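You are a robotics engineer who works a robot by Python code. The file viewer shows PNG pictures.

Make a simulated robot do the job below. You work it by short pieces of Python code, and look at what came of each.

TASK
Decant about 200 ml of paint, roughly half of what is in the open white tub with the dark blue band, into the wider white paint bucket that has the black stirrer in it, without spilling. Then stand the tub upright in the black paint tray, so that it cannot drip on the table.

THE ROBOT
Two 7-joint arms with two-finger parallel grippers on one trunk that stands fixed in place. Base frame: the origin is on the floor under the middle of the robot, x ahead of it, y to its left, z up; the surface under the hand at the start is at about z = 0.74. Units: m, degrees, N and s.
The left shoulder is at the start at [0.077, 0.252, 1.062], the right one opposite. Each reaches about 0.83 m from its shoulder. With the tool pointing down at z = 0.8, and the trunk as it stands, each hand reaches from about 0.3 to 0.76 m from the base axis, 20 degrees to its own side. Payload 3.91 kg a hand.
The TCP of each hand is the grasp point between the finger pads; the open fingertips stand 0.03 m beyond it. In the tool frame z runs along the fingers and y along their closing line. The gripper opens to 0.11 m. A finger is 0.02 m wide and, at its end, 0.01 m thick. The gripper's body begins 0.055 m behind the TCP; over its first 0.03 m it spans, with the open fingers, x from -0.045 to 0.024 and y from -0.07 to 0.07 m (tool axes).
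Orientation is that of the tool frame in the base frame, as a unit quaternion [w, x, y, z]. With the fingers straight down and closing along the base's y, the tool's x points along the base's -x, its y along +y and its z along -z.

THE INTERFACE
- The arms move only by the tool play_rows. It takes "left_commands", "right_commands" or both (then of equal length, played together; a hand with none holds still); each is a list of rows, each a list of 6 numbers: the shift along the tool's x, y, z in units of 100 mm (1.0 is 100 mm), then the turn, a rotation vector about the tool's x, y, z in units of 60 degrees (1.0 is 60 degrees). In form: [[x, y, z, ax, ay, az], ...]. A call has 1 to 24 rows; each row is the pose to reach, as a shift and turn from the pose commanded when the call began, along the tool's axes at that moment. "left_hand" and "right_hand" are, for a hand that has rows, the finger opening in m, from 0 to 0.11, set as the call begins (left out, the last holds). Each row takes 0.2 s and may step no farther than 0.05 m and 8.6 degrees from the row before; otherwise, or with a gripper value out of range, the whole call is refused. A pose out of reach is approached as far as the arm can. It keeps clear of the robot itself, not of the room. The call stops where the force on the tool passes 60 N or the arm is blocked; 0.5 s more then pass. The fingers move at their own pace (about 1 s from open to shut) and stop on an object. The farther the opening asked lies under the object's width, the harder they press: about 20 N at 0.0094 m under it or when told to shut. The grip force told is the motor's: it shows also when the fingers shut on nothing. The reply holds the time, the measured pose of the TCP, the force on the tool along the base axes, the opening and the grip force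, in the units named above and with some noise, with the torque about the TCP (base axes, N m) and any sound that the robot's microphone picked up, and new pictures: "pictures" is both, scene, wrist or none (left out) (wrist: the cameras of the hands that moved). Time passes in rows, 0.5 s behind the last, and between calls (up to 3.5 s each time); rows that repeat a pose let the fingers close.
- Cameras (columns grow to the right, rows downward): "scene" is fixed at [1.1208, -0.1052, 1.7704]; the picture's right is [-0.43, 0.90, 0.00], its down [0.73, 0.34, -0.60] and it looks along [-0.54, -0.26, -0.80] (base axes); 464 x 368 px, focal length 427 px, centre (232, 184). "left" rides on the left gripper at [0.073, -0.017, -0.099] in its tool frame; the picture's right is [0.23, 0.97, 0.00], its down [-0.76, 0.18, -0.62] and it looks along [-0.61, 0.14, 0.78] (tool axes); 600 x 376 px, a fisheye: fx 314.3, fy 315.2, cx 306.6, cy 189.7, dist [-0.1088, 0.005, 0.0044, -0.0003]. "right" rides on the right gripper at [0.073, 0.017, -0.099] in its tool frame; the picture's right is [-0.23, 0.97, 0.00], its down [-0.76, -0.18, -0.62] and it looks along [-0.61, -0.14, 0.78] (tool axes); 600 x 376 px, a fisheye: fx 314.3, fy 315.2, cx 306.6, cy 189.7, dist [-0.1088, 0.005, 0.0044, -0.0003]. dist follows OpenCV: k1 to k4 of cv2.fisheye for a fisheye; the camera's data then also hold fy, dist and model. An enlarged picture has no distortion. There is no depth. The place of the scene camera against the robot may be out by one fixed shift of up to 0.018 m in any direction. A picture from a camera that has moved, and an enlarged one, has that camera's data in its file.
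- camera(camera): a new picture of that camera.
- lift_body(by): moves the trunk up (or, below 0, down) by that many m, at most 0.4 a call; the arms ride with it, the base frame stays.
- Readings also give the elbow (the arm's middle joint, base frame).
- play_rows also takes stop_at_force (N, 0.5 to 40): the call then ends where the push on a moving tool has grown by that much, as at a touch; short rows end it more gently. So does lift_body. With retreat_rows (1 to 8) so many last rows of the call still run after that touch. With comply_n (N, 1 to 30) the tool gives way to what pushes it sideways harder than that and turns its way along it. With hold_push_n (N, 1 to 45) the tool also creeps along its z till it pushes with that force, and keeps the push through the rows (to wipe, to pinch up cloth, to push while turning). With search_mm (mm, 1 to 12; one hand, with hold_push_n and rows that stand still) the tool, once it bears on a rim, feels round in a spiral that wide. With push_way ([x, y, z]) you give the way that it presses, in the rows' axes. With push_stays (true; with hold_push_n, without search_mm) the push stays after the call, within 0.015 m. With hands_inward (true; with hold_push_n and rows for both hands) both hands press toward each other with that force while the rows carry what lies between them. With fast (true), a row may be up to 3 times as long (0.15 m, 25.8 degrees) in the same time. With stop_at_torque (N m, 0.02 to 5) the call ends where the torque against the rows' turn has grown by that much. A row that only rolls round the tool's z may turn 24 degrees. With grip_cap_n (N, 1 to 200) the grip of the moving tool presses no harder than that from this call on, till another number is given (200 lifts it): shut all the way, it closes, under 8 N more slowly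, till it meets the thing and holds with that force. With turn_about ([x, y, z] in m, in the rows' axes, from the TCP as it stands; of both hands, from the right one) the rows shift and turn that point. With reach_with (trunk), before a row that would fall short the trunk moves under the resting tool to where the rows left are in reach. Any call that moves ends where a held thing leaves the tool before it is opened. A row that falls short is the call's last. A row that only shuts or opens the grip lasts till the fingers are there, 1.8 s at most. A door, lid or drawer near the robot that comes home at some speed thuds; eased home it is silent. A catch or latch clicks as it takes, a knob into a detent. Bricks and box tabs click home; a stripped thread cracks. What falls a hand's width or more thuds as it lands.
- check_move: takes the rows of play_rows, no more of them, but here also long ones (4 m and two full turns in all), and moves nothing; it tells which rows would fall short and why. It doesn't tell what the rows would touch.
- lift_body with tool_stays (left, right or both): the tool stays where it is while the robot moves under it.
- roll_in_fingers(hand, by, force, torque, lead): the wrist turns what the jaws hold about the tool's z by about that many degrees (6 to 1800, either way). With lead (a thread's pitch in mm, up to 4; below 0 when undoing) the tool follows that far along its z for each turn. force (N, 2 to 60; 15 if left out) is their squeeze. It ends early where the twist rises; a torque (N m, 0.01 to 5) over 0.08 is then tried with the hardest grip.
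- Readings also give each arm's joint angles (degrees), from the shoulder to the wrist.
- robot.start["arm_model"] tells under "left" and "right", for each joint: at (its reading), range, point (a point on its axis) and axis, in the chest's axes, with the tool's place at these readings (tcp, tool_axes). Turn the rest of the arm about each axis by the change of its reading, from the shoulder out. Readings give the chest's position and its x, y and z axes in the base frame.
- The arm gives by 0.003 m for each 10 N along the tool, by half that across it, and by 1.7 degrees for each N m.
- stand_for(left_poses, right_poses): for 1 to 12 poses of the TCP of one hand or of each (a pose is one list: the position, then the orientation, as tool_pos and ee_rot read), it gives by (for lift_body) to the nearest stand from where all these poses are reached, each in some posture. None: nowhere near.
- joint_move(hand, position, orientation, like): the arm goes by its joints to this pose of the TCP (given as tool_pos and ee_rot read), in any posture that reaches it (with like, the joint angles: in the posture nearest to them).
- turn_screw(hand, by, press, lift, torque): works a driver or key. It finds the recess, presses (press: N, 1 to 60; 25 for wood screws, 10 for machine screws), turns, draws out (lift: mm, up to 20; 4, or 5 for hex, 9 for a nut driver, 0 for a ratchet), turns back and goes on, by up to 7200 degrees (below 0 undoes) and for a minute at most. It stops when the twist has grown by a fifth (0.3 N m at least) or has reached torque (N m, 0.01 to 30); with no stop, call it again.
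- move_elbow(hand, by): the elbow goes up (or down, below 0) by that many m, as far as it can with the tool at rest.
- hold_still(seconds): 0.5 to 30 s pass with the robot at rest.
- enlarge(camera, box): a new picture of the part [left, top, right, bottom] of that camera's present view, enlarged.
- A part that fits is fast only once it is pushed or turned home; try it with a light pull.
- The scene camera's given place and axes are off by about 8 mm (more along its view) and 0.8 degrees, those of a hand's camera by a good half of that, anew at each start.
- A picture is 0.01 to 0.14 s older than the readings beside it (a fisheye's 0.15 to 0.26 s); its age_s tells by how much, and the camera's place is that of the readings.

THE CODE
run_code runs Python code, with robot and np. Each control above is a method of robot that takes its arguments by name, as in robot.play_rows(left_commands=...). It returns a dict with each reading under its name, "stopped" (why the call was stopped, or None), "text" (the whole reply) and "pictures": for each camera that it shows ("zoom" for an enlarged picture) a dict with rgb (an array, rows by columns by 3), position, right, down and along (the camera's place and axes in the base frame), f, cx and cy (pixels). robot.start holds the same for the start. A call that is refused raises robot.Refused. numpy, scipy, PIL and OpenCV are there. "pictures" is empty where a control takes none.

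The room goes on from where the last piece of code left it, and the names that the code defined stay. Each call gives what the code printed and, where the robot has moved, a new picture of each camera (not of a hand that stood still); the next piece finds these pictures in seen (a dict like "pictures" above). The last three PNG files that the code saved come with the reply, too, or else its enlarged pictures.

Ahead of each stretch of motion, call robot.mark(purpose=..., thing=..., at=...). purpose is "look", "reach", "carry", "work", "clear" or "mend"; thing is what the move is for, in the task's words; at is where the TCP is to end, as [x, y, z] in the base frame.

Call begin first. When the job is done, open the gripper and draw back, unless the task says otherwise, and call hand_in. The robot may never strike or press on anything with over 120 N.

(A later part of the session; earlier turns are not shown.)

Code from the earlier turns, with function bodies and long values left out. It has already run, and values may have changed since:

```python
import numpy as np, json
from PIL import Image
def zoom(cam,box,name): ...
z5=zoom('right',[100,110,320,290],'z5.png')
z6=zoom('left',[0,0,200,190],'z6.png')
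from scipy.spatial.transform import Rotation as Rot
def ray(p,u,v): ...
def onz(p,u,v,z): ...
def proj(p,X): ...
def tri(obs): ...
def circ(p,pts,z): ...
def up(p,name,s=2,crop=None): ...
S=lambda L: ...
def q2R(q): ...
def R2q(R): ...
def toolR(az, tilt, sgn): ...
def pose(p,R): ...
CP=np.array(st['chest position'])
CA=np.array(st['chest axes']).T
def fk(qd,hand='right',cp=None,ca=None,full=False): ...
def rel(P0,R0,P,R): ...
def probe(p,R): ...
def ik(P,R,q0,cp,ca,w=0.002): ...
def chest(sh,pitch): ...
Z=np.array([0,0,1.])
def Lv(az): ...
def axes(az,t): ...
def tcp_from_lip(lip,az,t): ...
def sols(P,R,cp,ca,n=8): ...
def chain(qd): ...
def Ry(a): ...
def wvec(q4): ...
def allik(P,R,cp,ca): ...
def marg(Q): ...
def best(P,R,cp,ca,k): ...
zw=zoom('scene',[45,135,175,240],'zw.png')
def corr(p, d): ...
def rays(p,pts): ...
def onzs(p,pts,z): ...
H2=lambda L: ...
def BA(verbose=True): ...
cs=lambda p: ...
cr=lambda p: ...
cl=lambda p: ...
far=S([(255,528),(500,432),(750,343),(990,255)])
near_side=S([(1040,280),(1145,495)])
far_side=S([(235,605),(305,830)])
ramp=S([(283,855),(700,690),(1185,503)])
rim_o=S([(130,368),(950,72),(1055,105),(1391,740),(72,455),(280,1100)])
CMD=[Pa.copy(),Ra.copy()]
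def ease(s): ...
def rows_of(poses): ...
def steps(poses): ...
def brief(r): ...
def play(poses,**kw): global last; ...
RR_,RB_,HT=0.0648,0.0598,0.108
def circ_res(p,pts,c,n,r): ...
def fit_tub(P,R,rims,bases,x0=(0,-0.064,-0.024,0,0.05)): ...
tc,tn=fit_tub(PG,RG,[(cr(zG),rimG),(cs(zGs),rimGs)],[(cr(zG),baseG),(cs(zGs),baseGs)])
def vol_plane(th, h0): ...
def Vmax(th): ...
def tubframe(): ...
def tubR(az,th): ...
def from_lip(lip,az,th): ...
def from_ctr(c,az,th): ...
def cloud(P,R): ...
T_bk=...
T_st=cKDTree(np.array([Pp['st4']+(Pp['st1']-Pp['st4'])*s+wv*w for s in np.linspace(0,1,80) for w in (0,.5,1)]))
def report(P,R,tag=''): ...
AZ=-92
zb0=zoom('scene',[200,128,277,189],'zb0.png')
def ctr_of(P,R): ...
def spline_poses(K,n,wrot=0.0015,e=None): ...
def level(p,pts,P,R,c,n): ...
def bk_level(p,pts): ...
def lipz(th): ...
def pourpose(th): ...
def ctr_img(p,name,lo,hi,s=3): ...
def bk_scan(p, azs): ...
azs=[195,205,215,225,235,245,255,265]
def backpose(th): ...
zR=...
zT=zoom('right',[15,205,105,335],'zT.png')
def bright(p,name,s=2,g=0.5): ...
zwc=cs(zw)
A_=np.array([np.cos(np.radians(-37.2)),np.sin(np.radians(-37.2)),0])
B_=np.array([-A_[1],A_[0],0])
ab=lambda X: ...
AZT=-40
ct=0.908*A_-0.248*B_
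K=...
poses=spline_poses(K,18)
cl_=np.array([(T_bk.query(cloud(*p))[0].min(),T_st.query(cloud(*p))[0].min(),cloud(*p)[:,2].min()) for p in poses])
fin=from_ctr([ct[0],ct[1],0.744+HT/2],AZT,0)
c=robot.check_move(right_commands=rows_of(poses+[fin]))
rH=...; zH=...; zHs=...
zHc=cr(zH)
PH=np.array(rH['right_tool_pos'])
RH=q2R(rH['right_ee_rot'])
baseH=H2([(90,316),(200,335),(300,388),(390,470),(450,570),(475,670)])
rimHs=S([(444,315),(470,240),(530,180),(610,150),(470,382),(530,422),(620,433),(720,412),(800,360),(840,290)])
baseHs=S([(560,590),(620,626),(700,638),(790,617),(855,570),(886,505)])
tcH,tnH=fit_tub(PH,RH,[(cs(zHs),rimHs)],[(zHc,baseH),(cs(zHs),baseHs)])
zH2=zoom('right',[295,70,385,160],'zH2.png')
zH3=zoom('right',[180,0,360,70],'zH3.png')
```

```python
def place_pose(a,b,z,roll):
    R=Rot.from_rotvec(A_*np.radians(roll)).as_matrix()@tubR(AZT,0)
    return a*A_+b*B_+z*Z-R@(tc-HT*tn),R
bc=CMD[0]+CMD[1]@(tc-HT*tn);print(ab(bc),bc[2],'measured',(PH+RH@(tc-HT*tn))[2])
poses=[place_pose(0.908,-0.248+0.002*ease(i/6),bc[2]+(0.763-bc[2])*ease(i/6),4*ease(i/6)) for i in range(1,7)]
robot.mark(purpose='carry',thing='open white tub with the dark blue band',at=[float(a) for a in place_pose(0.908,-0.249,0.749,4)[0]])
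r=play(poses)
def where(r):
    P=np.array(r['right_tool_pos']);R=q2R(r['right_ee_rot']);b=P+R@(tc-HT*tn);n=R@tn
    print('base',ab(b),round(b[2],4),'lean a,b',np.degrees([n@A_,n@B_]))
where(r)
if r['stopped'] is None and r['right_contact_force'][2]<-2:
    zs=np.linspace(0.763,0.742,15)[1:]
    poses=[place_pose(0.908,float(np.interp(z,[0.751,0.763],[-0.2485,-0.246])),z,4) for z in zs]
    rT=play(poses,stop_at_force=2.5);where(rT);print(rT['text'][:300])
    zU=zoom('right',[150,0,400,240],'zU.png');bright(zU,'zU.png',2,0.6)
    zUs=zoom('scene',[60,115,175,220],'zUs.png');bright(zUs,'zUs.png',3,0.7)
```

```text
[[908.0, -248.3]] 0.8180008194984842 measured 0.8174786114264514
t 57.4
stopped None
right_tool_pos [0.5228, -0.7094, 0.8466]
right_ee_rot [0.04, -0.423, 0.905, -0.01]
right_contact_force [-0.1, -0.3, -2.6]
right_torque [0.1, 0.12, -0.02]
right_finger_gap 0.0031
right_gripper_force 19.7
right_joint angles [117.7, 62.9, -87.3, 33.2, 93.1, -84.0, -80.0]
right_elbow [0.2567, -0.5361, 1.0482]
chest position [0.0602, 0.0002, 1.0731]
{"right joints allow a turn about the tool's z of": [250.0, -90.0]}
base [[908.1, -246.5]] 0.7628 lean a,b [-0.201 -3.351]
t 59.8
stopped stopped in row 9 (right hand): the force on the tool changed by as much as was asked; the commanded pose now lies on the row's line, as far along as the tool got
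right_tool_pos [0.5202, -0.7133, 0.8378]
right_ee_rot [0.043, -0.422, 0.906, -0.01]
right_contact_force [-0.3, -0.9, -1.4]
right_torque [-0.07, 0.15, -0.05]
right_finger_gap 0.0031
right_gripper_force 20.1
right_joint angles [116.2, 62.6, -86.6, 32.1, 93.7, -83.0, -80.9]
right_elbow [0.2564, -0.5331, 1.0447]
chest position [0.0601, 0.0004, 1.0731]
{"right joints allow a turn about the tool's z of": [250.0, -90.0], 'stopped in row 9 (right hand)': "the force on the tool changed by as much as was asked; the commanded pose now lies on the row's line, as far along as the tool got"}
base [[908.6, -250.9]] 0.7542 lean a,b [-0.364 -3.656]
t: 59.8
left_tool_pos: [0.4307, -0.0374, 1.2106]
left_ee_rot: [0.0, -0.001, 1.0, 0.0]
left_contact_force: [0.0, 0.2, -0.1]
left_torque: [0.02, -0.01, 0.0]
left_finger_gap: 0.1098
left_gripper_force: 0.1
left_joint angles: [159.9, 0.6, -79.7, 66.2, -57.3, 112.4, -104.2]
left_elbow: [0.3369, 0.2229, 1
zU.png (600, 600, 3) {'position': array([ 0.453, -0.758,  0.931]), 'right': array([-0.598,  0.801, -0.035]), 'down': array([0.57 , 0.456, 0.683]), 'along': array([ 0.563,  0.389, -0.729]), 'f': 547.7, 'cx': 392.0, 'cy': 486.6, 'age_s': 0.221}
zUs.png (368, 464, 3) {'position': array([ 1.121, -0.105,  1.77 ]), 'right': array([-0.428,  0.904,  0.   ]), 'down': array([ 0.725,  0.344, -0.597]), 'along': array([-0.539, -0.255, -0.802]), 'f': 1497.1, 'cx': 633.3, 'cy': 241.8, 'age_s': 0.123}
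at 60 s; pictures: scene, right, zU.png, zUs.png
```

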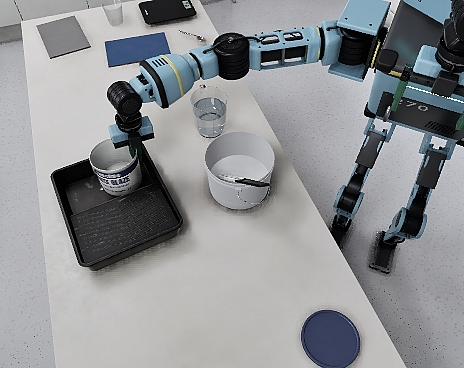

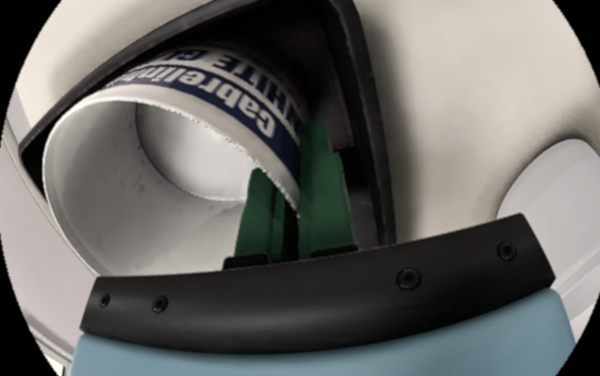

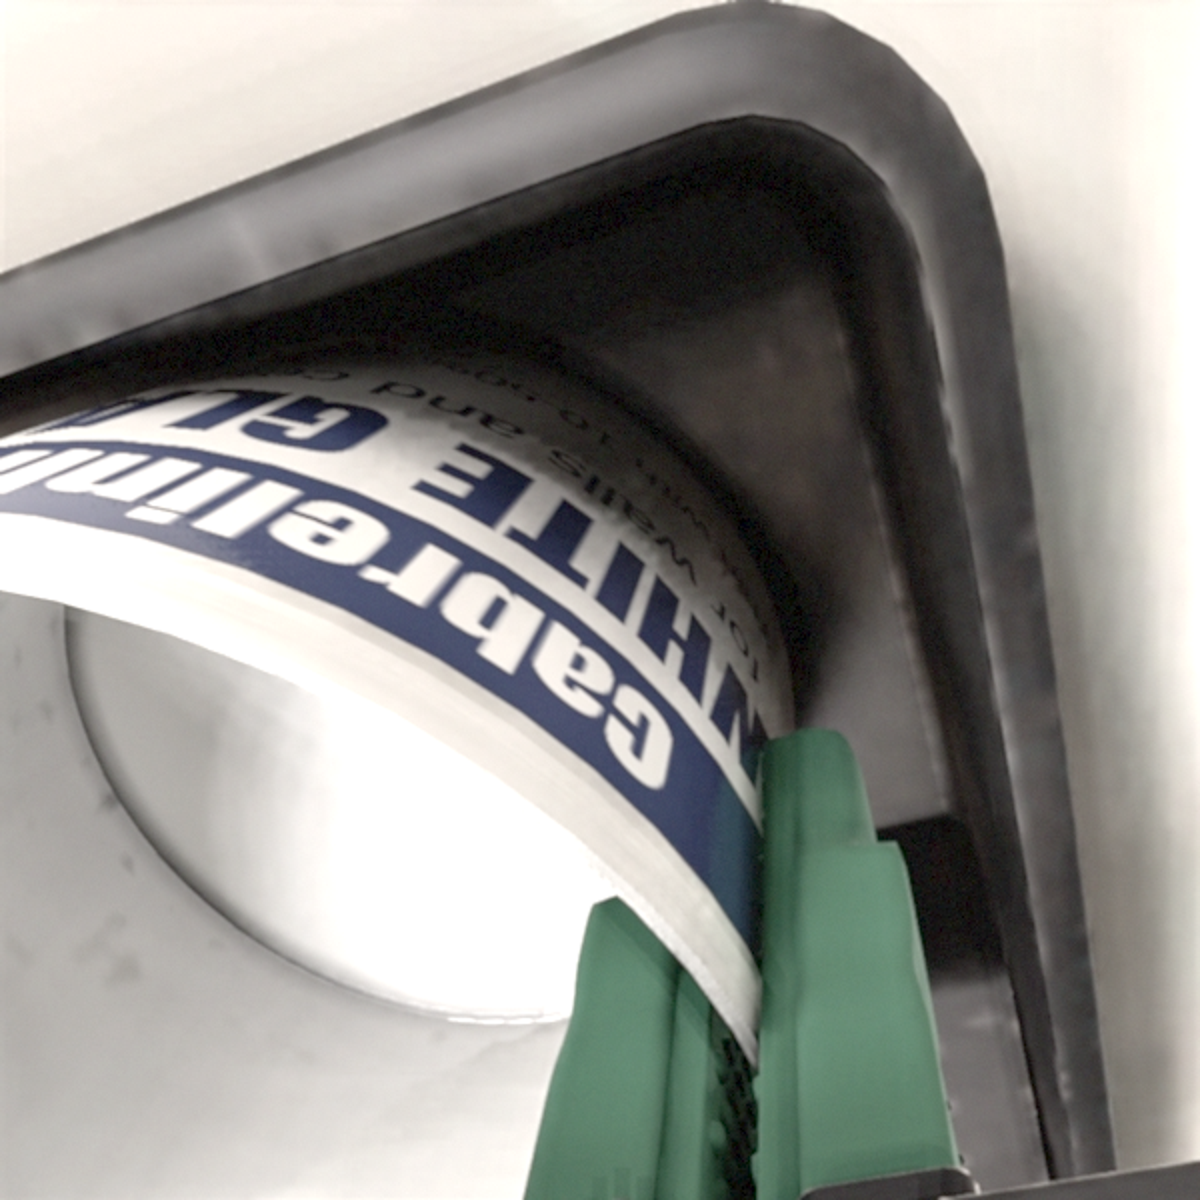

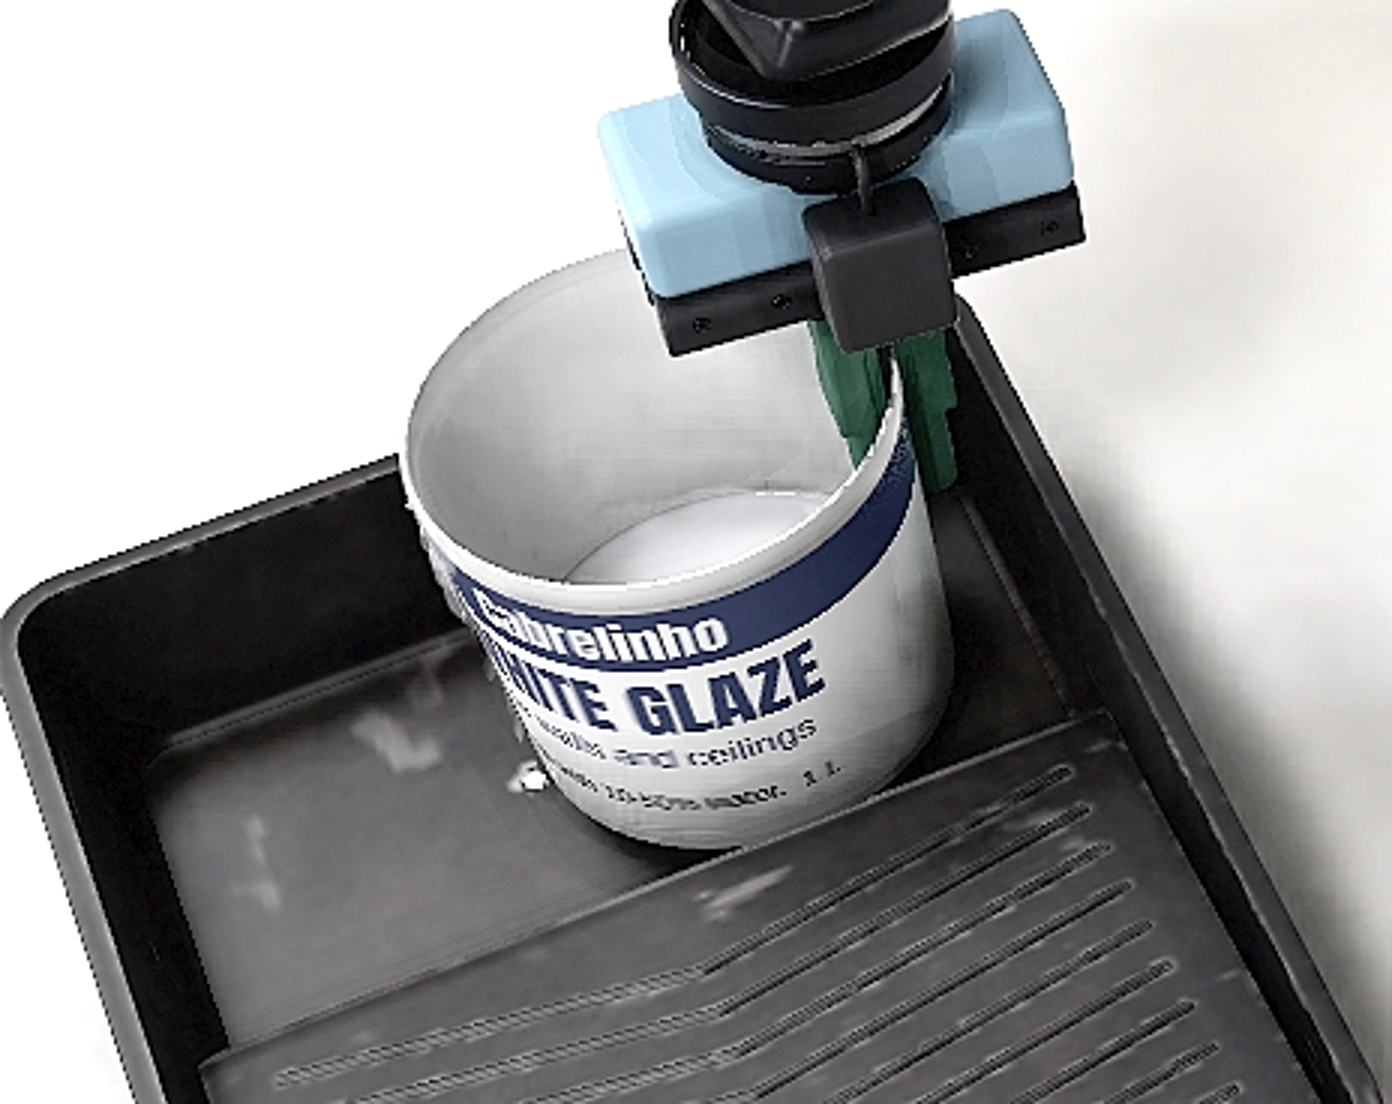

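```python
Pr=CMD[0].copy();Rr=CMD[1].copy()
Pend=np.array([0.455,-0.63,1.0])
robot.mark(purpose='clear',thing='open white tub with the dark blue band',at=[float(a) for a in Pend])
rO=play([(Pr,Rr)],right_hand=0.032)
zV=zoom('scene',[60,115,175,220],'zV.png');bright(zV,'zV.png',3,0.7)
```

```text
t 60.9
stopped None
right_tool_pos [0.5204, -0.7132, 0.8379]
right_ee_rot [0.041, -0.423, 0.905, -0.009]
right_contact_force [0.6, 0.1, 0.5]
right_torque [0.0, 0.01, 0.0]
right_finger_gap 0.0318
right_gripper_force 0.0
right_joint angles [116.2, 62.5, -86.6, 32.0, 93.6, -83.0, -80.9]
right_elbow [0.255, -0.5327, 1.0448]
chest position [0.0601, 0.0005, 1.0731]
{'left_mean force': [-0.11, 0.08, 0.09], 'right_mean force': [0.01, 0.05, -0.44], "right joints allow a turn about the tool's z of": [250.0, -90.0]}
zV.png (368, 464, 3) {'position': array([ 1.121, -0.105,  1.77 ]), 'right': array([-0.428,  0.904,  0.   ]), 'down': array([ 0.725,  0.344, -0.597]), 'along': array([-0.539, -0.255, -0.802]), 'f': 1497.1, 'cx': 633.3, 'cy': 241.8, 'age_s': 0.103}
at 61 s; pictures: scene, right, zV.png
```

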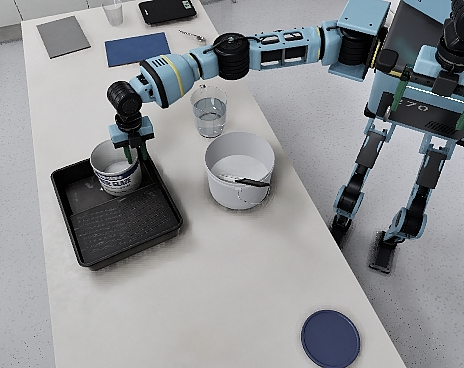

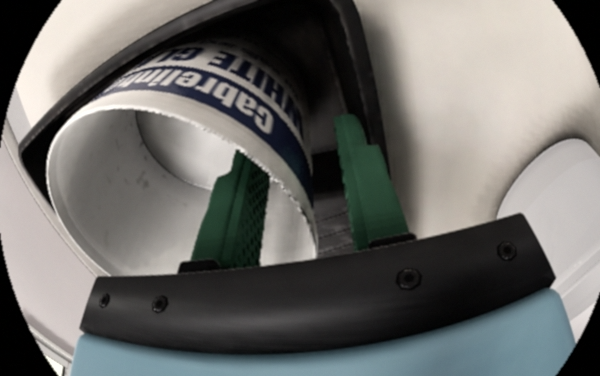

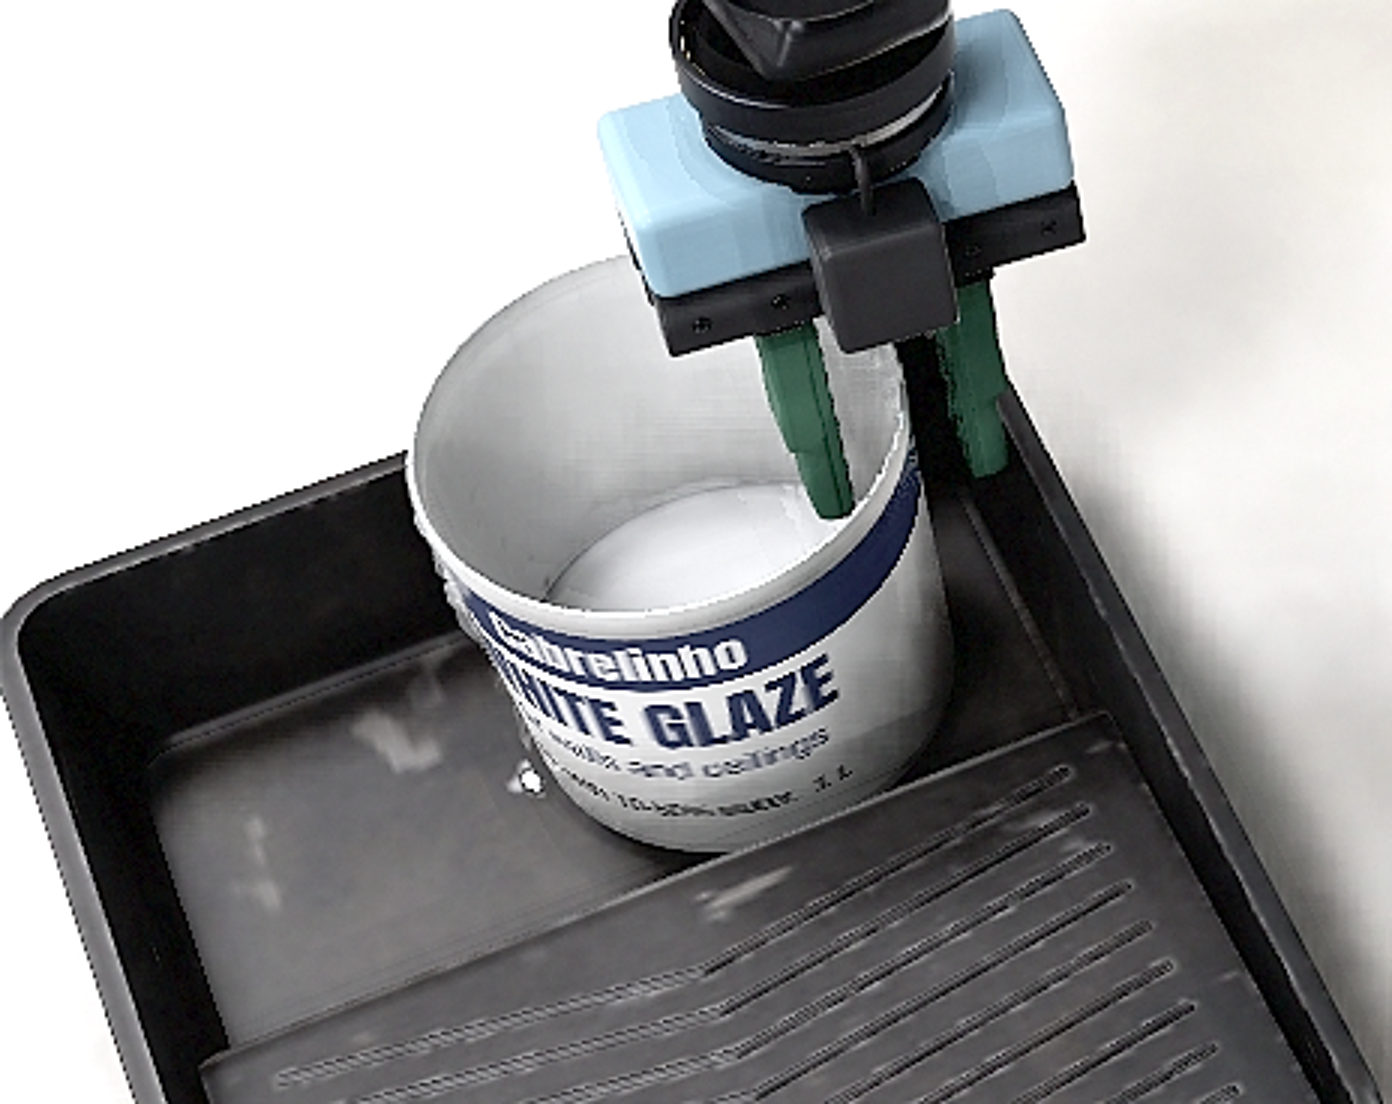

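```python
from scipy.spatial.transform import Slerp
Rend=toolR(-45,-8,-1);sl=Slerp([0,1],Rot.from_matrix([Rr,Rend]))
c1=Pr+np.array([-0.004,0.003,0.09]);c2=Pr+np.array([-0.008,0.008,0.135])
def bez(s): return (1-s)**3*Pr+3*s*(1-s)**2*c1+3*s*s*(1-s)*c2+s**3*Pend
poses=[(bez(ease(i/11)),sl(ease(i/11)**2).as_matrix()) for i in range(1,12)]
print(steps(poses));print(np.array([p for p,_ in poses])-Pr)
c=robot.check_move(right_commands=rows_of(poses));print(c['text'])
if 'every row' in c['text']:
    rE=play(poses,right_hand=0.05)
    zE=zoom('scene',[60,115,175,220],'zE.png');up(zE,'zE.png',3)
    zE2=zoom('scene',[150,110,300,240],'zE2.png');up(zE2,'zE2.png',3)
    zE3=zoom('right',[90,20,330,250],'zE3.png');up(zE3,'zE3.png',2)
```

```text
(np.float64(0.025), np.float64(1.46))
[[-0.     0.     0.006]
 [-0.001  0.001  0.023]
 [-0.003  0.002  0.045]
 [-0.005  0.005  0.07 ]
 [-0.009  0.011  0.094]
 [-0.017  0.02   0.115]
 [-0.027  0.033  0.132]
 [-0.039  0.049  0.145]
 [-0.051  0.065  0.155]
 [-0.061  0.078  0.16 ]
 [-0.065  0.083  0.162]]
every row is in reach
t 64.1
stopped None
right_tool_pos [0.4576, -0.6281, 0.9995]
right_ee_rot [0.026, -0.382, 0.922, -0.061]
right_contact_force [0.1, 0.1, 0.4]
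right_torque [0.04, 0.02, 0.0]
right_finger_gap 0.0497
right_gripper_force 0.0
right_joint angles [132.7, 81.9, -79.7, 81.4, 82.8, -104.9, -47.3]
right_elbow [0.1511, -0.5778, 1.0834]
chest position [0.0601, 0.0005, 1.0731]
{"right joints allow a turn about the tool's z of": [220.0, -120.0]}
zE.png (368, 464, 3) {'position': array([ 1.121, -0.105,  1.77 ]), 'right': array([-0.428,  0.904,  0.   ]), 'down': array([ 0.725,  0.344, -0.597]), 'along': array([-0.539, -0.255, -0.802]), 'f': 1497.1, 'cx': 633.3, 'cy': 241.8, 'age_s': 0.124}
zE2.png (368, 464, 3) {'position': array([ 1.121, -0.105,  1.77 ]), 'right': array([-0.428,  0.904,  0.   ]), 'down': array([ 0.725,  0.344, -0.597]), 'along': array([-0.539, -0.255, -0.802]), 'f': 1209.2, 'cx': 251.8, 'cy': 209.5, 'age_s': 0.124}
zE3.png (600, 600, 3) {'position': array([ 0.383, -0.658,  1.095]), 'right': array([-0.521,  0.844, -0.129]), 'down': array([0.604, 0.471, 0.643]), 'along': array([ 0.603,  0.258, -0.755]), 'f': 490.3, 'cx': 557.6, 'cy': 455.1, 'age_s': 0.221}
at 64 s; pictures: scene, right, zE.png, zE2.png, zE3.png
```

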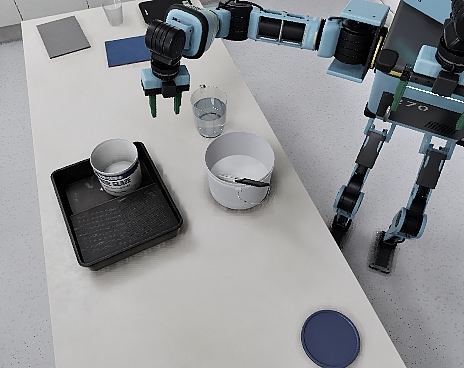

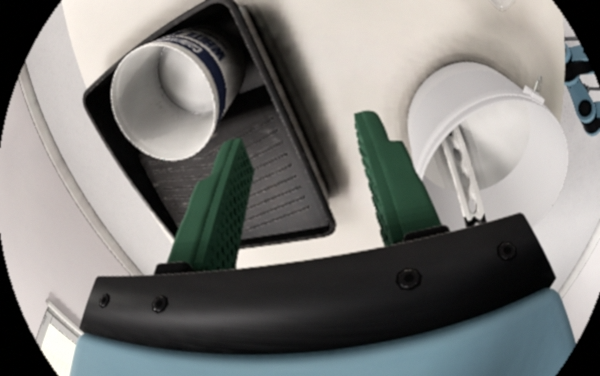

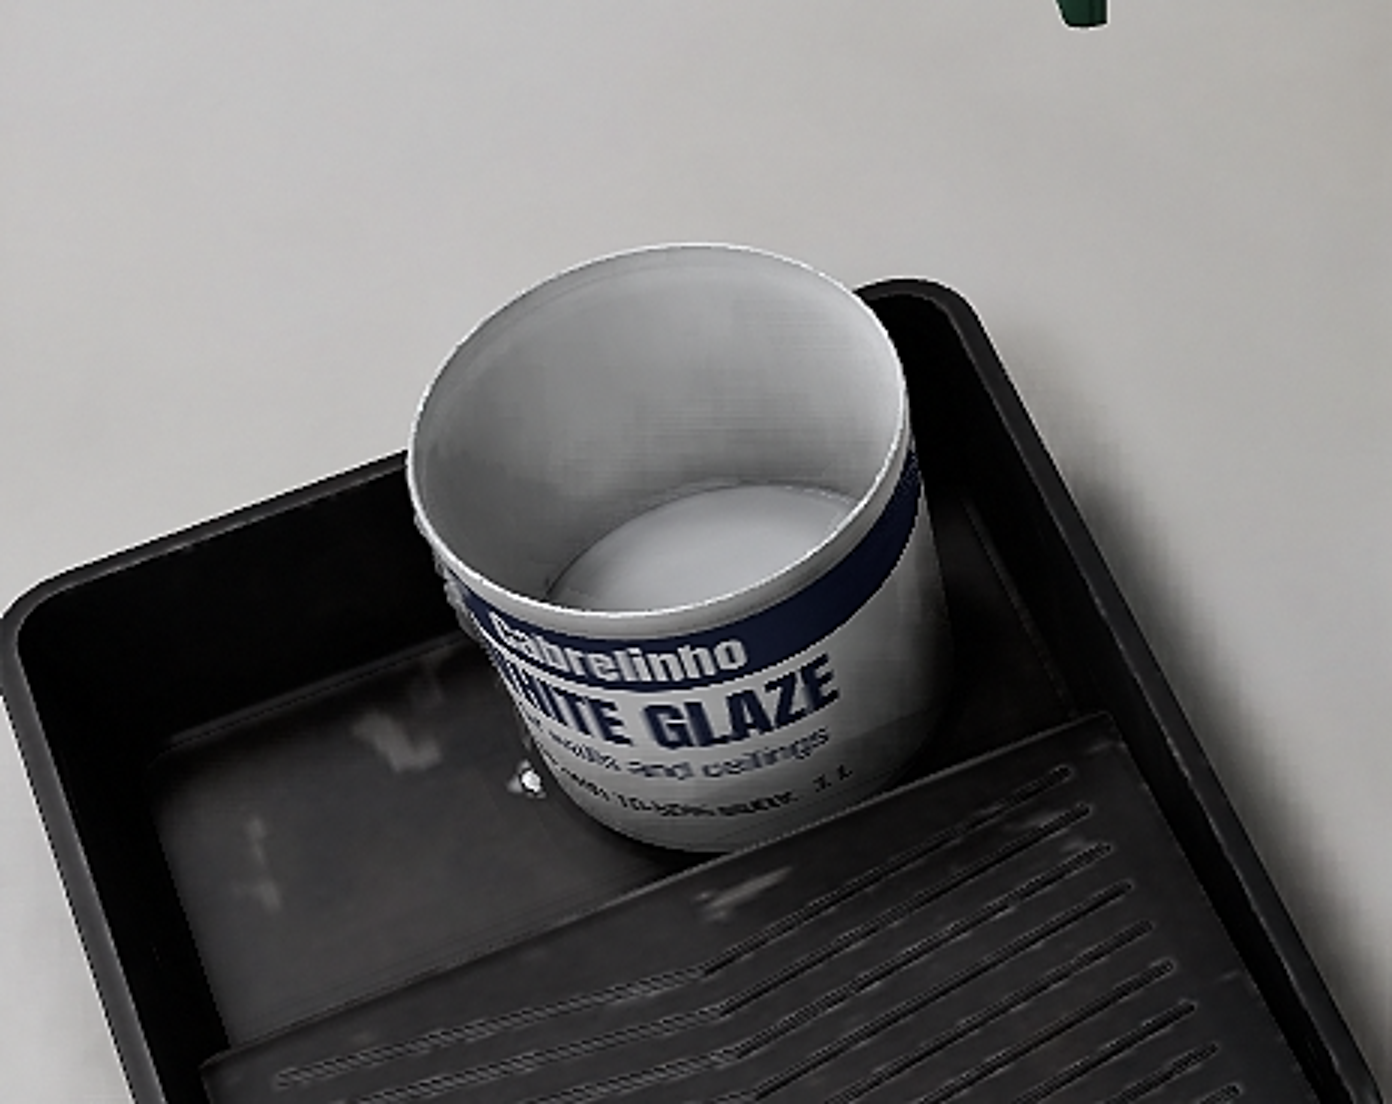

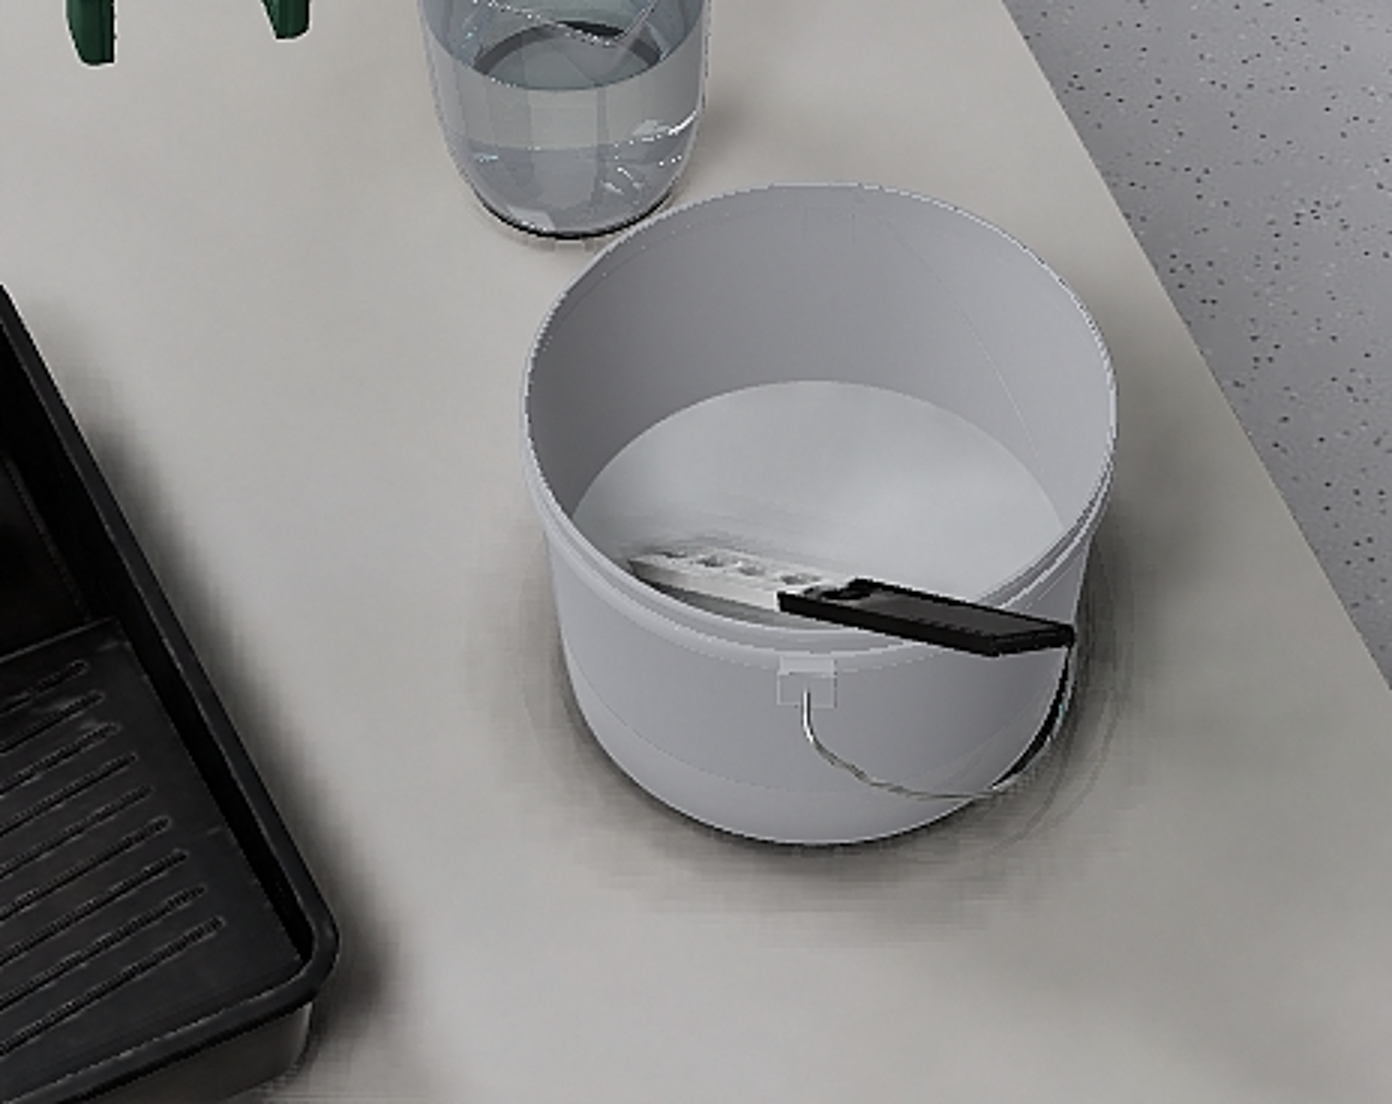

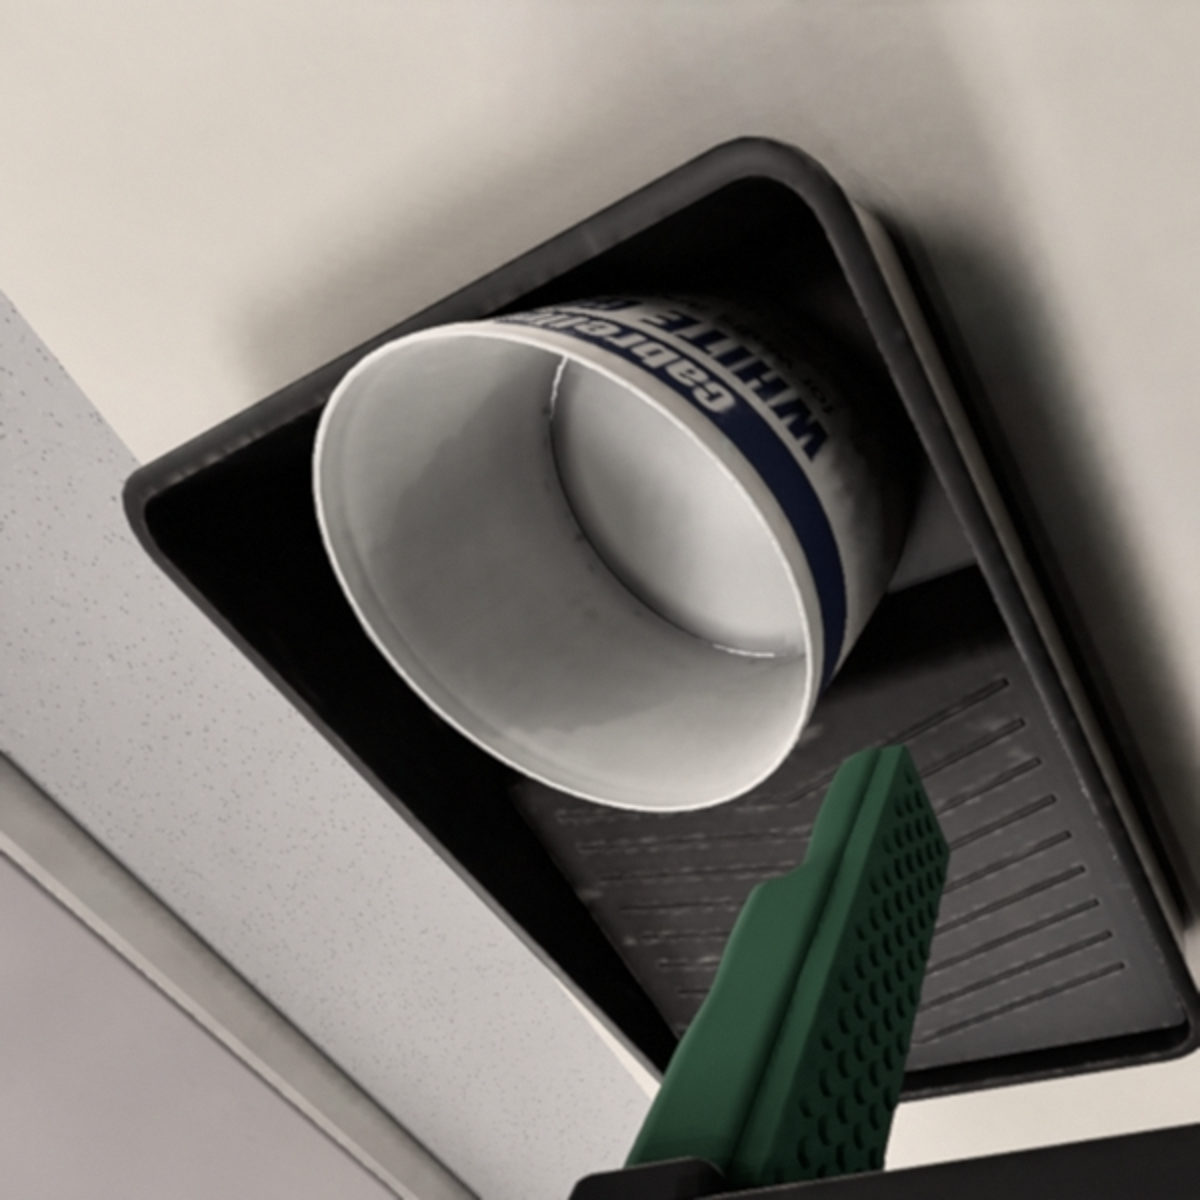

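```python
rimE=S([(407,460),(440,375),(530,290),(690,242),(800,260),(880,325),(908,400),(885,480),(790,570),(630,617),(500,592),(430,530)])
rimE3=H2([(313,470),(340,385),(400,340),(470,332),(570,354),(680,425),(765,530),(813,650),(800,735),(740,797),(660,811),(540,778),(420,688),(345,580)])
baseE=S([(560,790),(610,832),(690,852)])
Rw=np.diag([1,-1,-1.]);Pw=np.array([0.57,-0.747,0.855])
cE,nE=fit_tub(Pw,Rw,[(cs(zE),rimE),(cr(zE3),rimE3)],[(cs(zE),baseE)],x0=(0.001,0.001,0.001,0.01,0.01))
level(cr(zE3),H2([(565,360),(552,420),(565,490),(600,560),(660,618),(720,648),(775,656)]),Pw,Rw,cE,nE)
level(cs(zE),S([(550,590),(610,530),(690,495),(770,486),(850,497)]),Pw,Rw,cE,nE)
zb5=zoom('scene',[200,128,277,189],'zb5.png');print(bk_scan(zb5,azs)-bk_scan(zb0,azs))
```

```text
rim centre (tool, mm) [-1.59  -0.123 -2.779] axis (tool) [ 0.003  0.003 -1.   ] world c [ 0.568 -0.747  0.858] world axis [ 0.003 -0.003  1.   ] rms 1.25
tilt 0.25 levels [760.8 761.4 761.5 763.1 763.5 763.7 763.6] V [112, 118, 118, 137, 140, 142, 142] lip z 0.8575
tilt 0.25 levels [764.5 764.5 763.6 762.6 764.1] V [151, 151, 141, 131, 147] lip z 0.8575
zb5.png (368, 464, 3) {'position': array([ 1.121, -0.105,  1.77 ]), 'right': array([-0.428,  0.904,  0.   ]), 'down': array([ 0.725,  0.344, -0.597]), 'along': array([-0.539, -0.255, -0.802]), 'f': 2574.0, 'cx': 192.8, 'cy': 337.7, 'age_s': 0.124}
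[ 8.4  8.5  8.9  8.7  8.9  8.8 11.  11.4]
at 64 s; pictures: zb5.png
```

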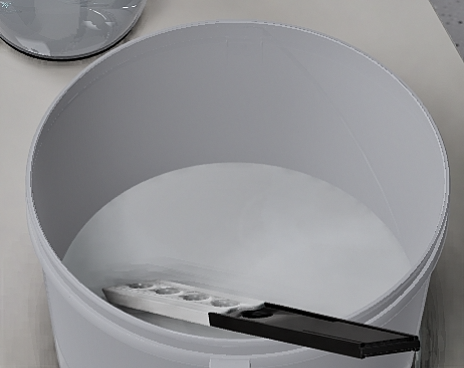

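Request:
hand_in()

```text
Handed in.
```

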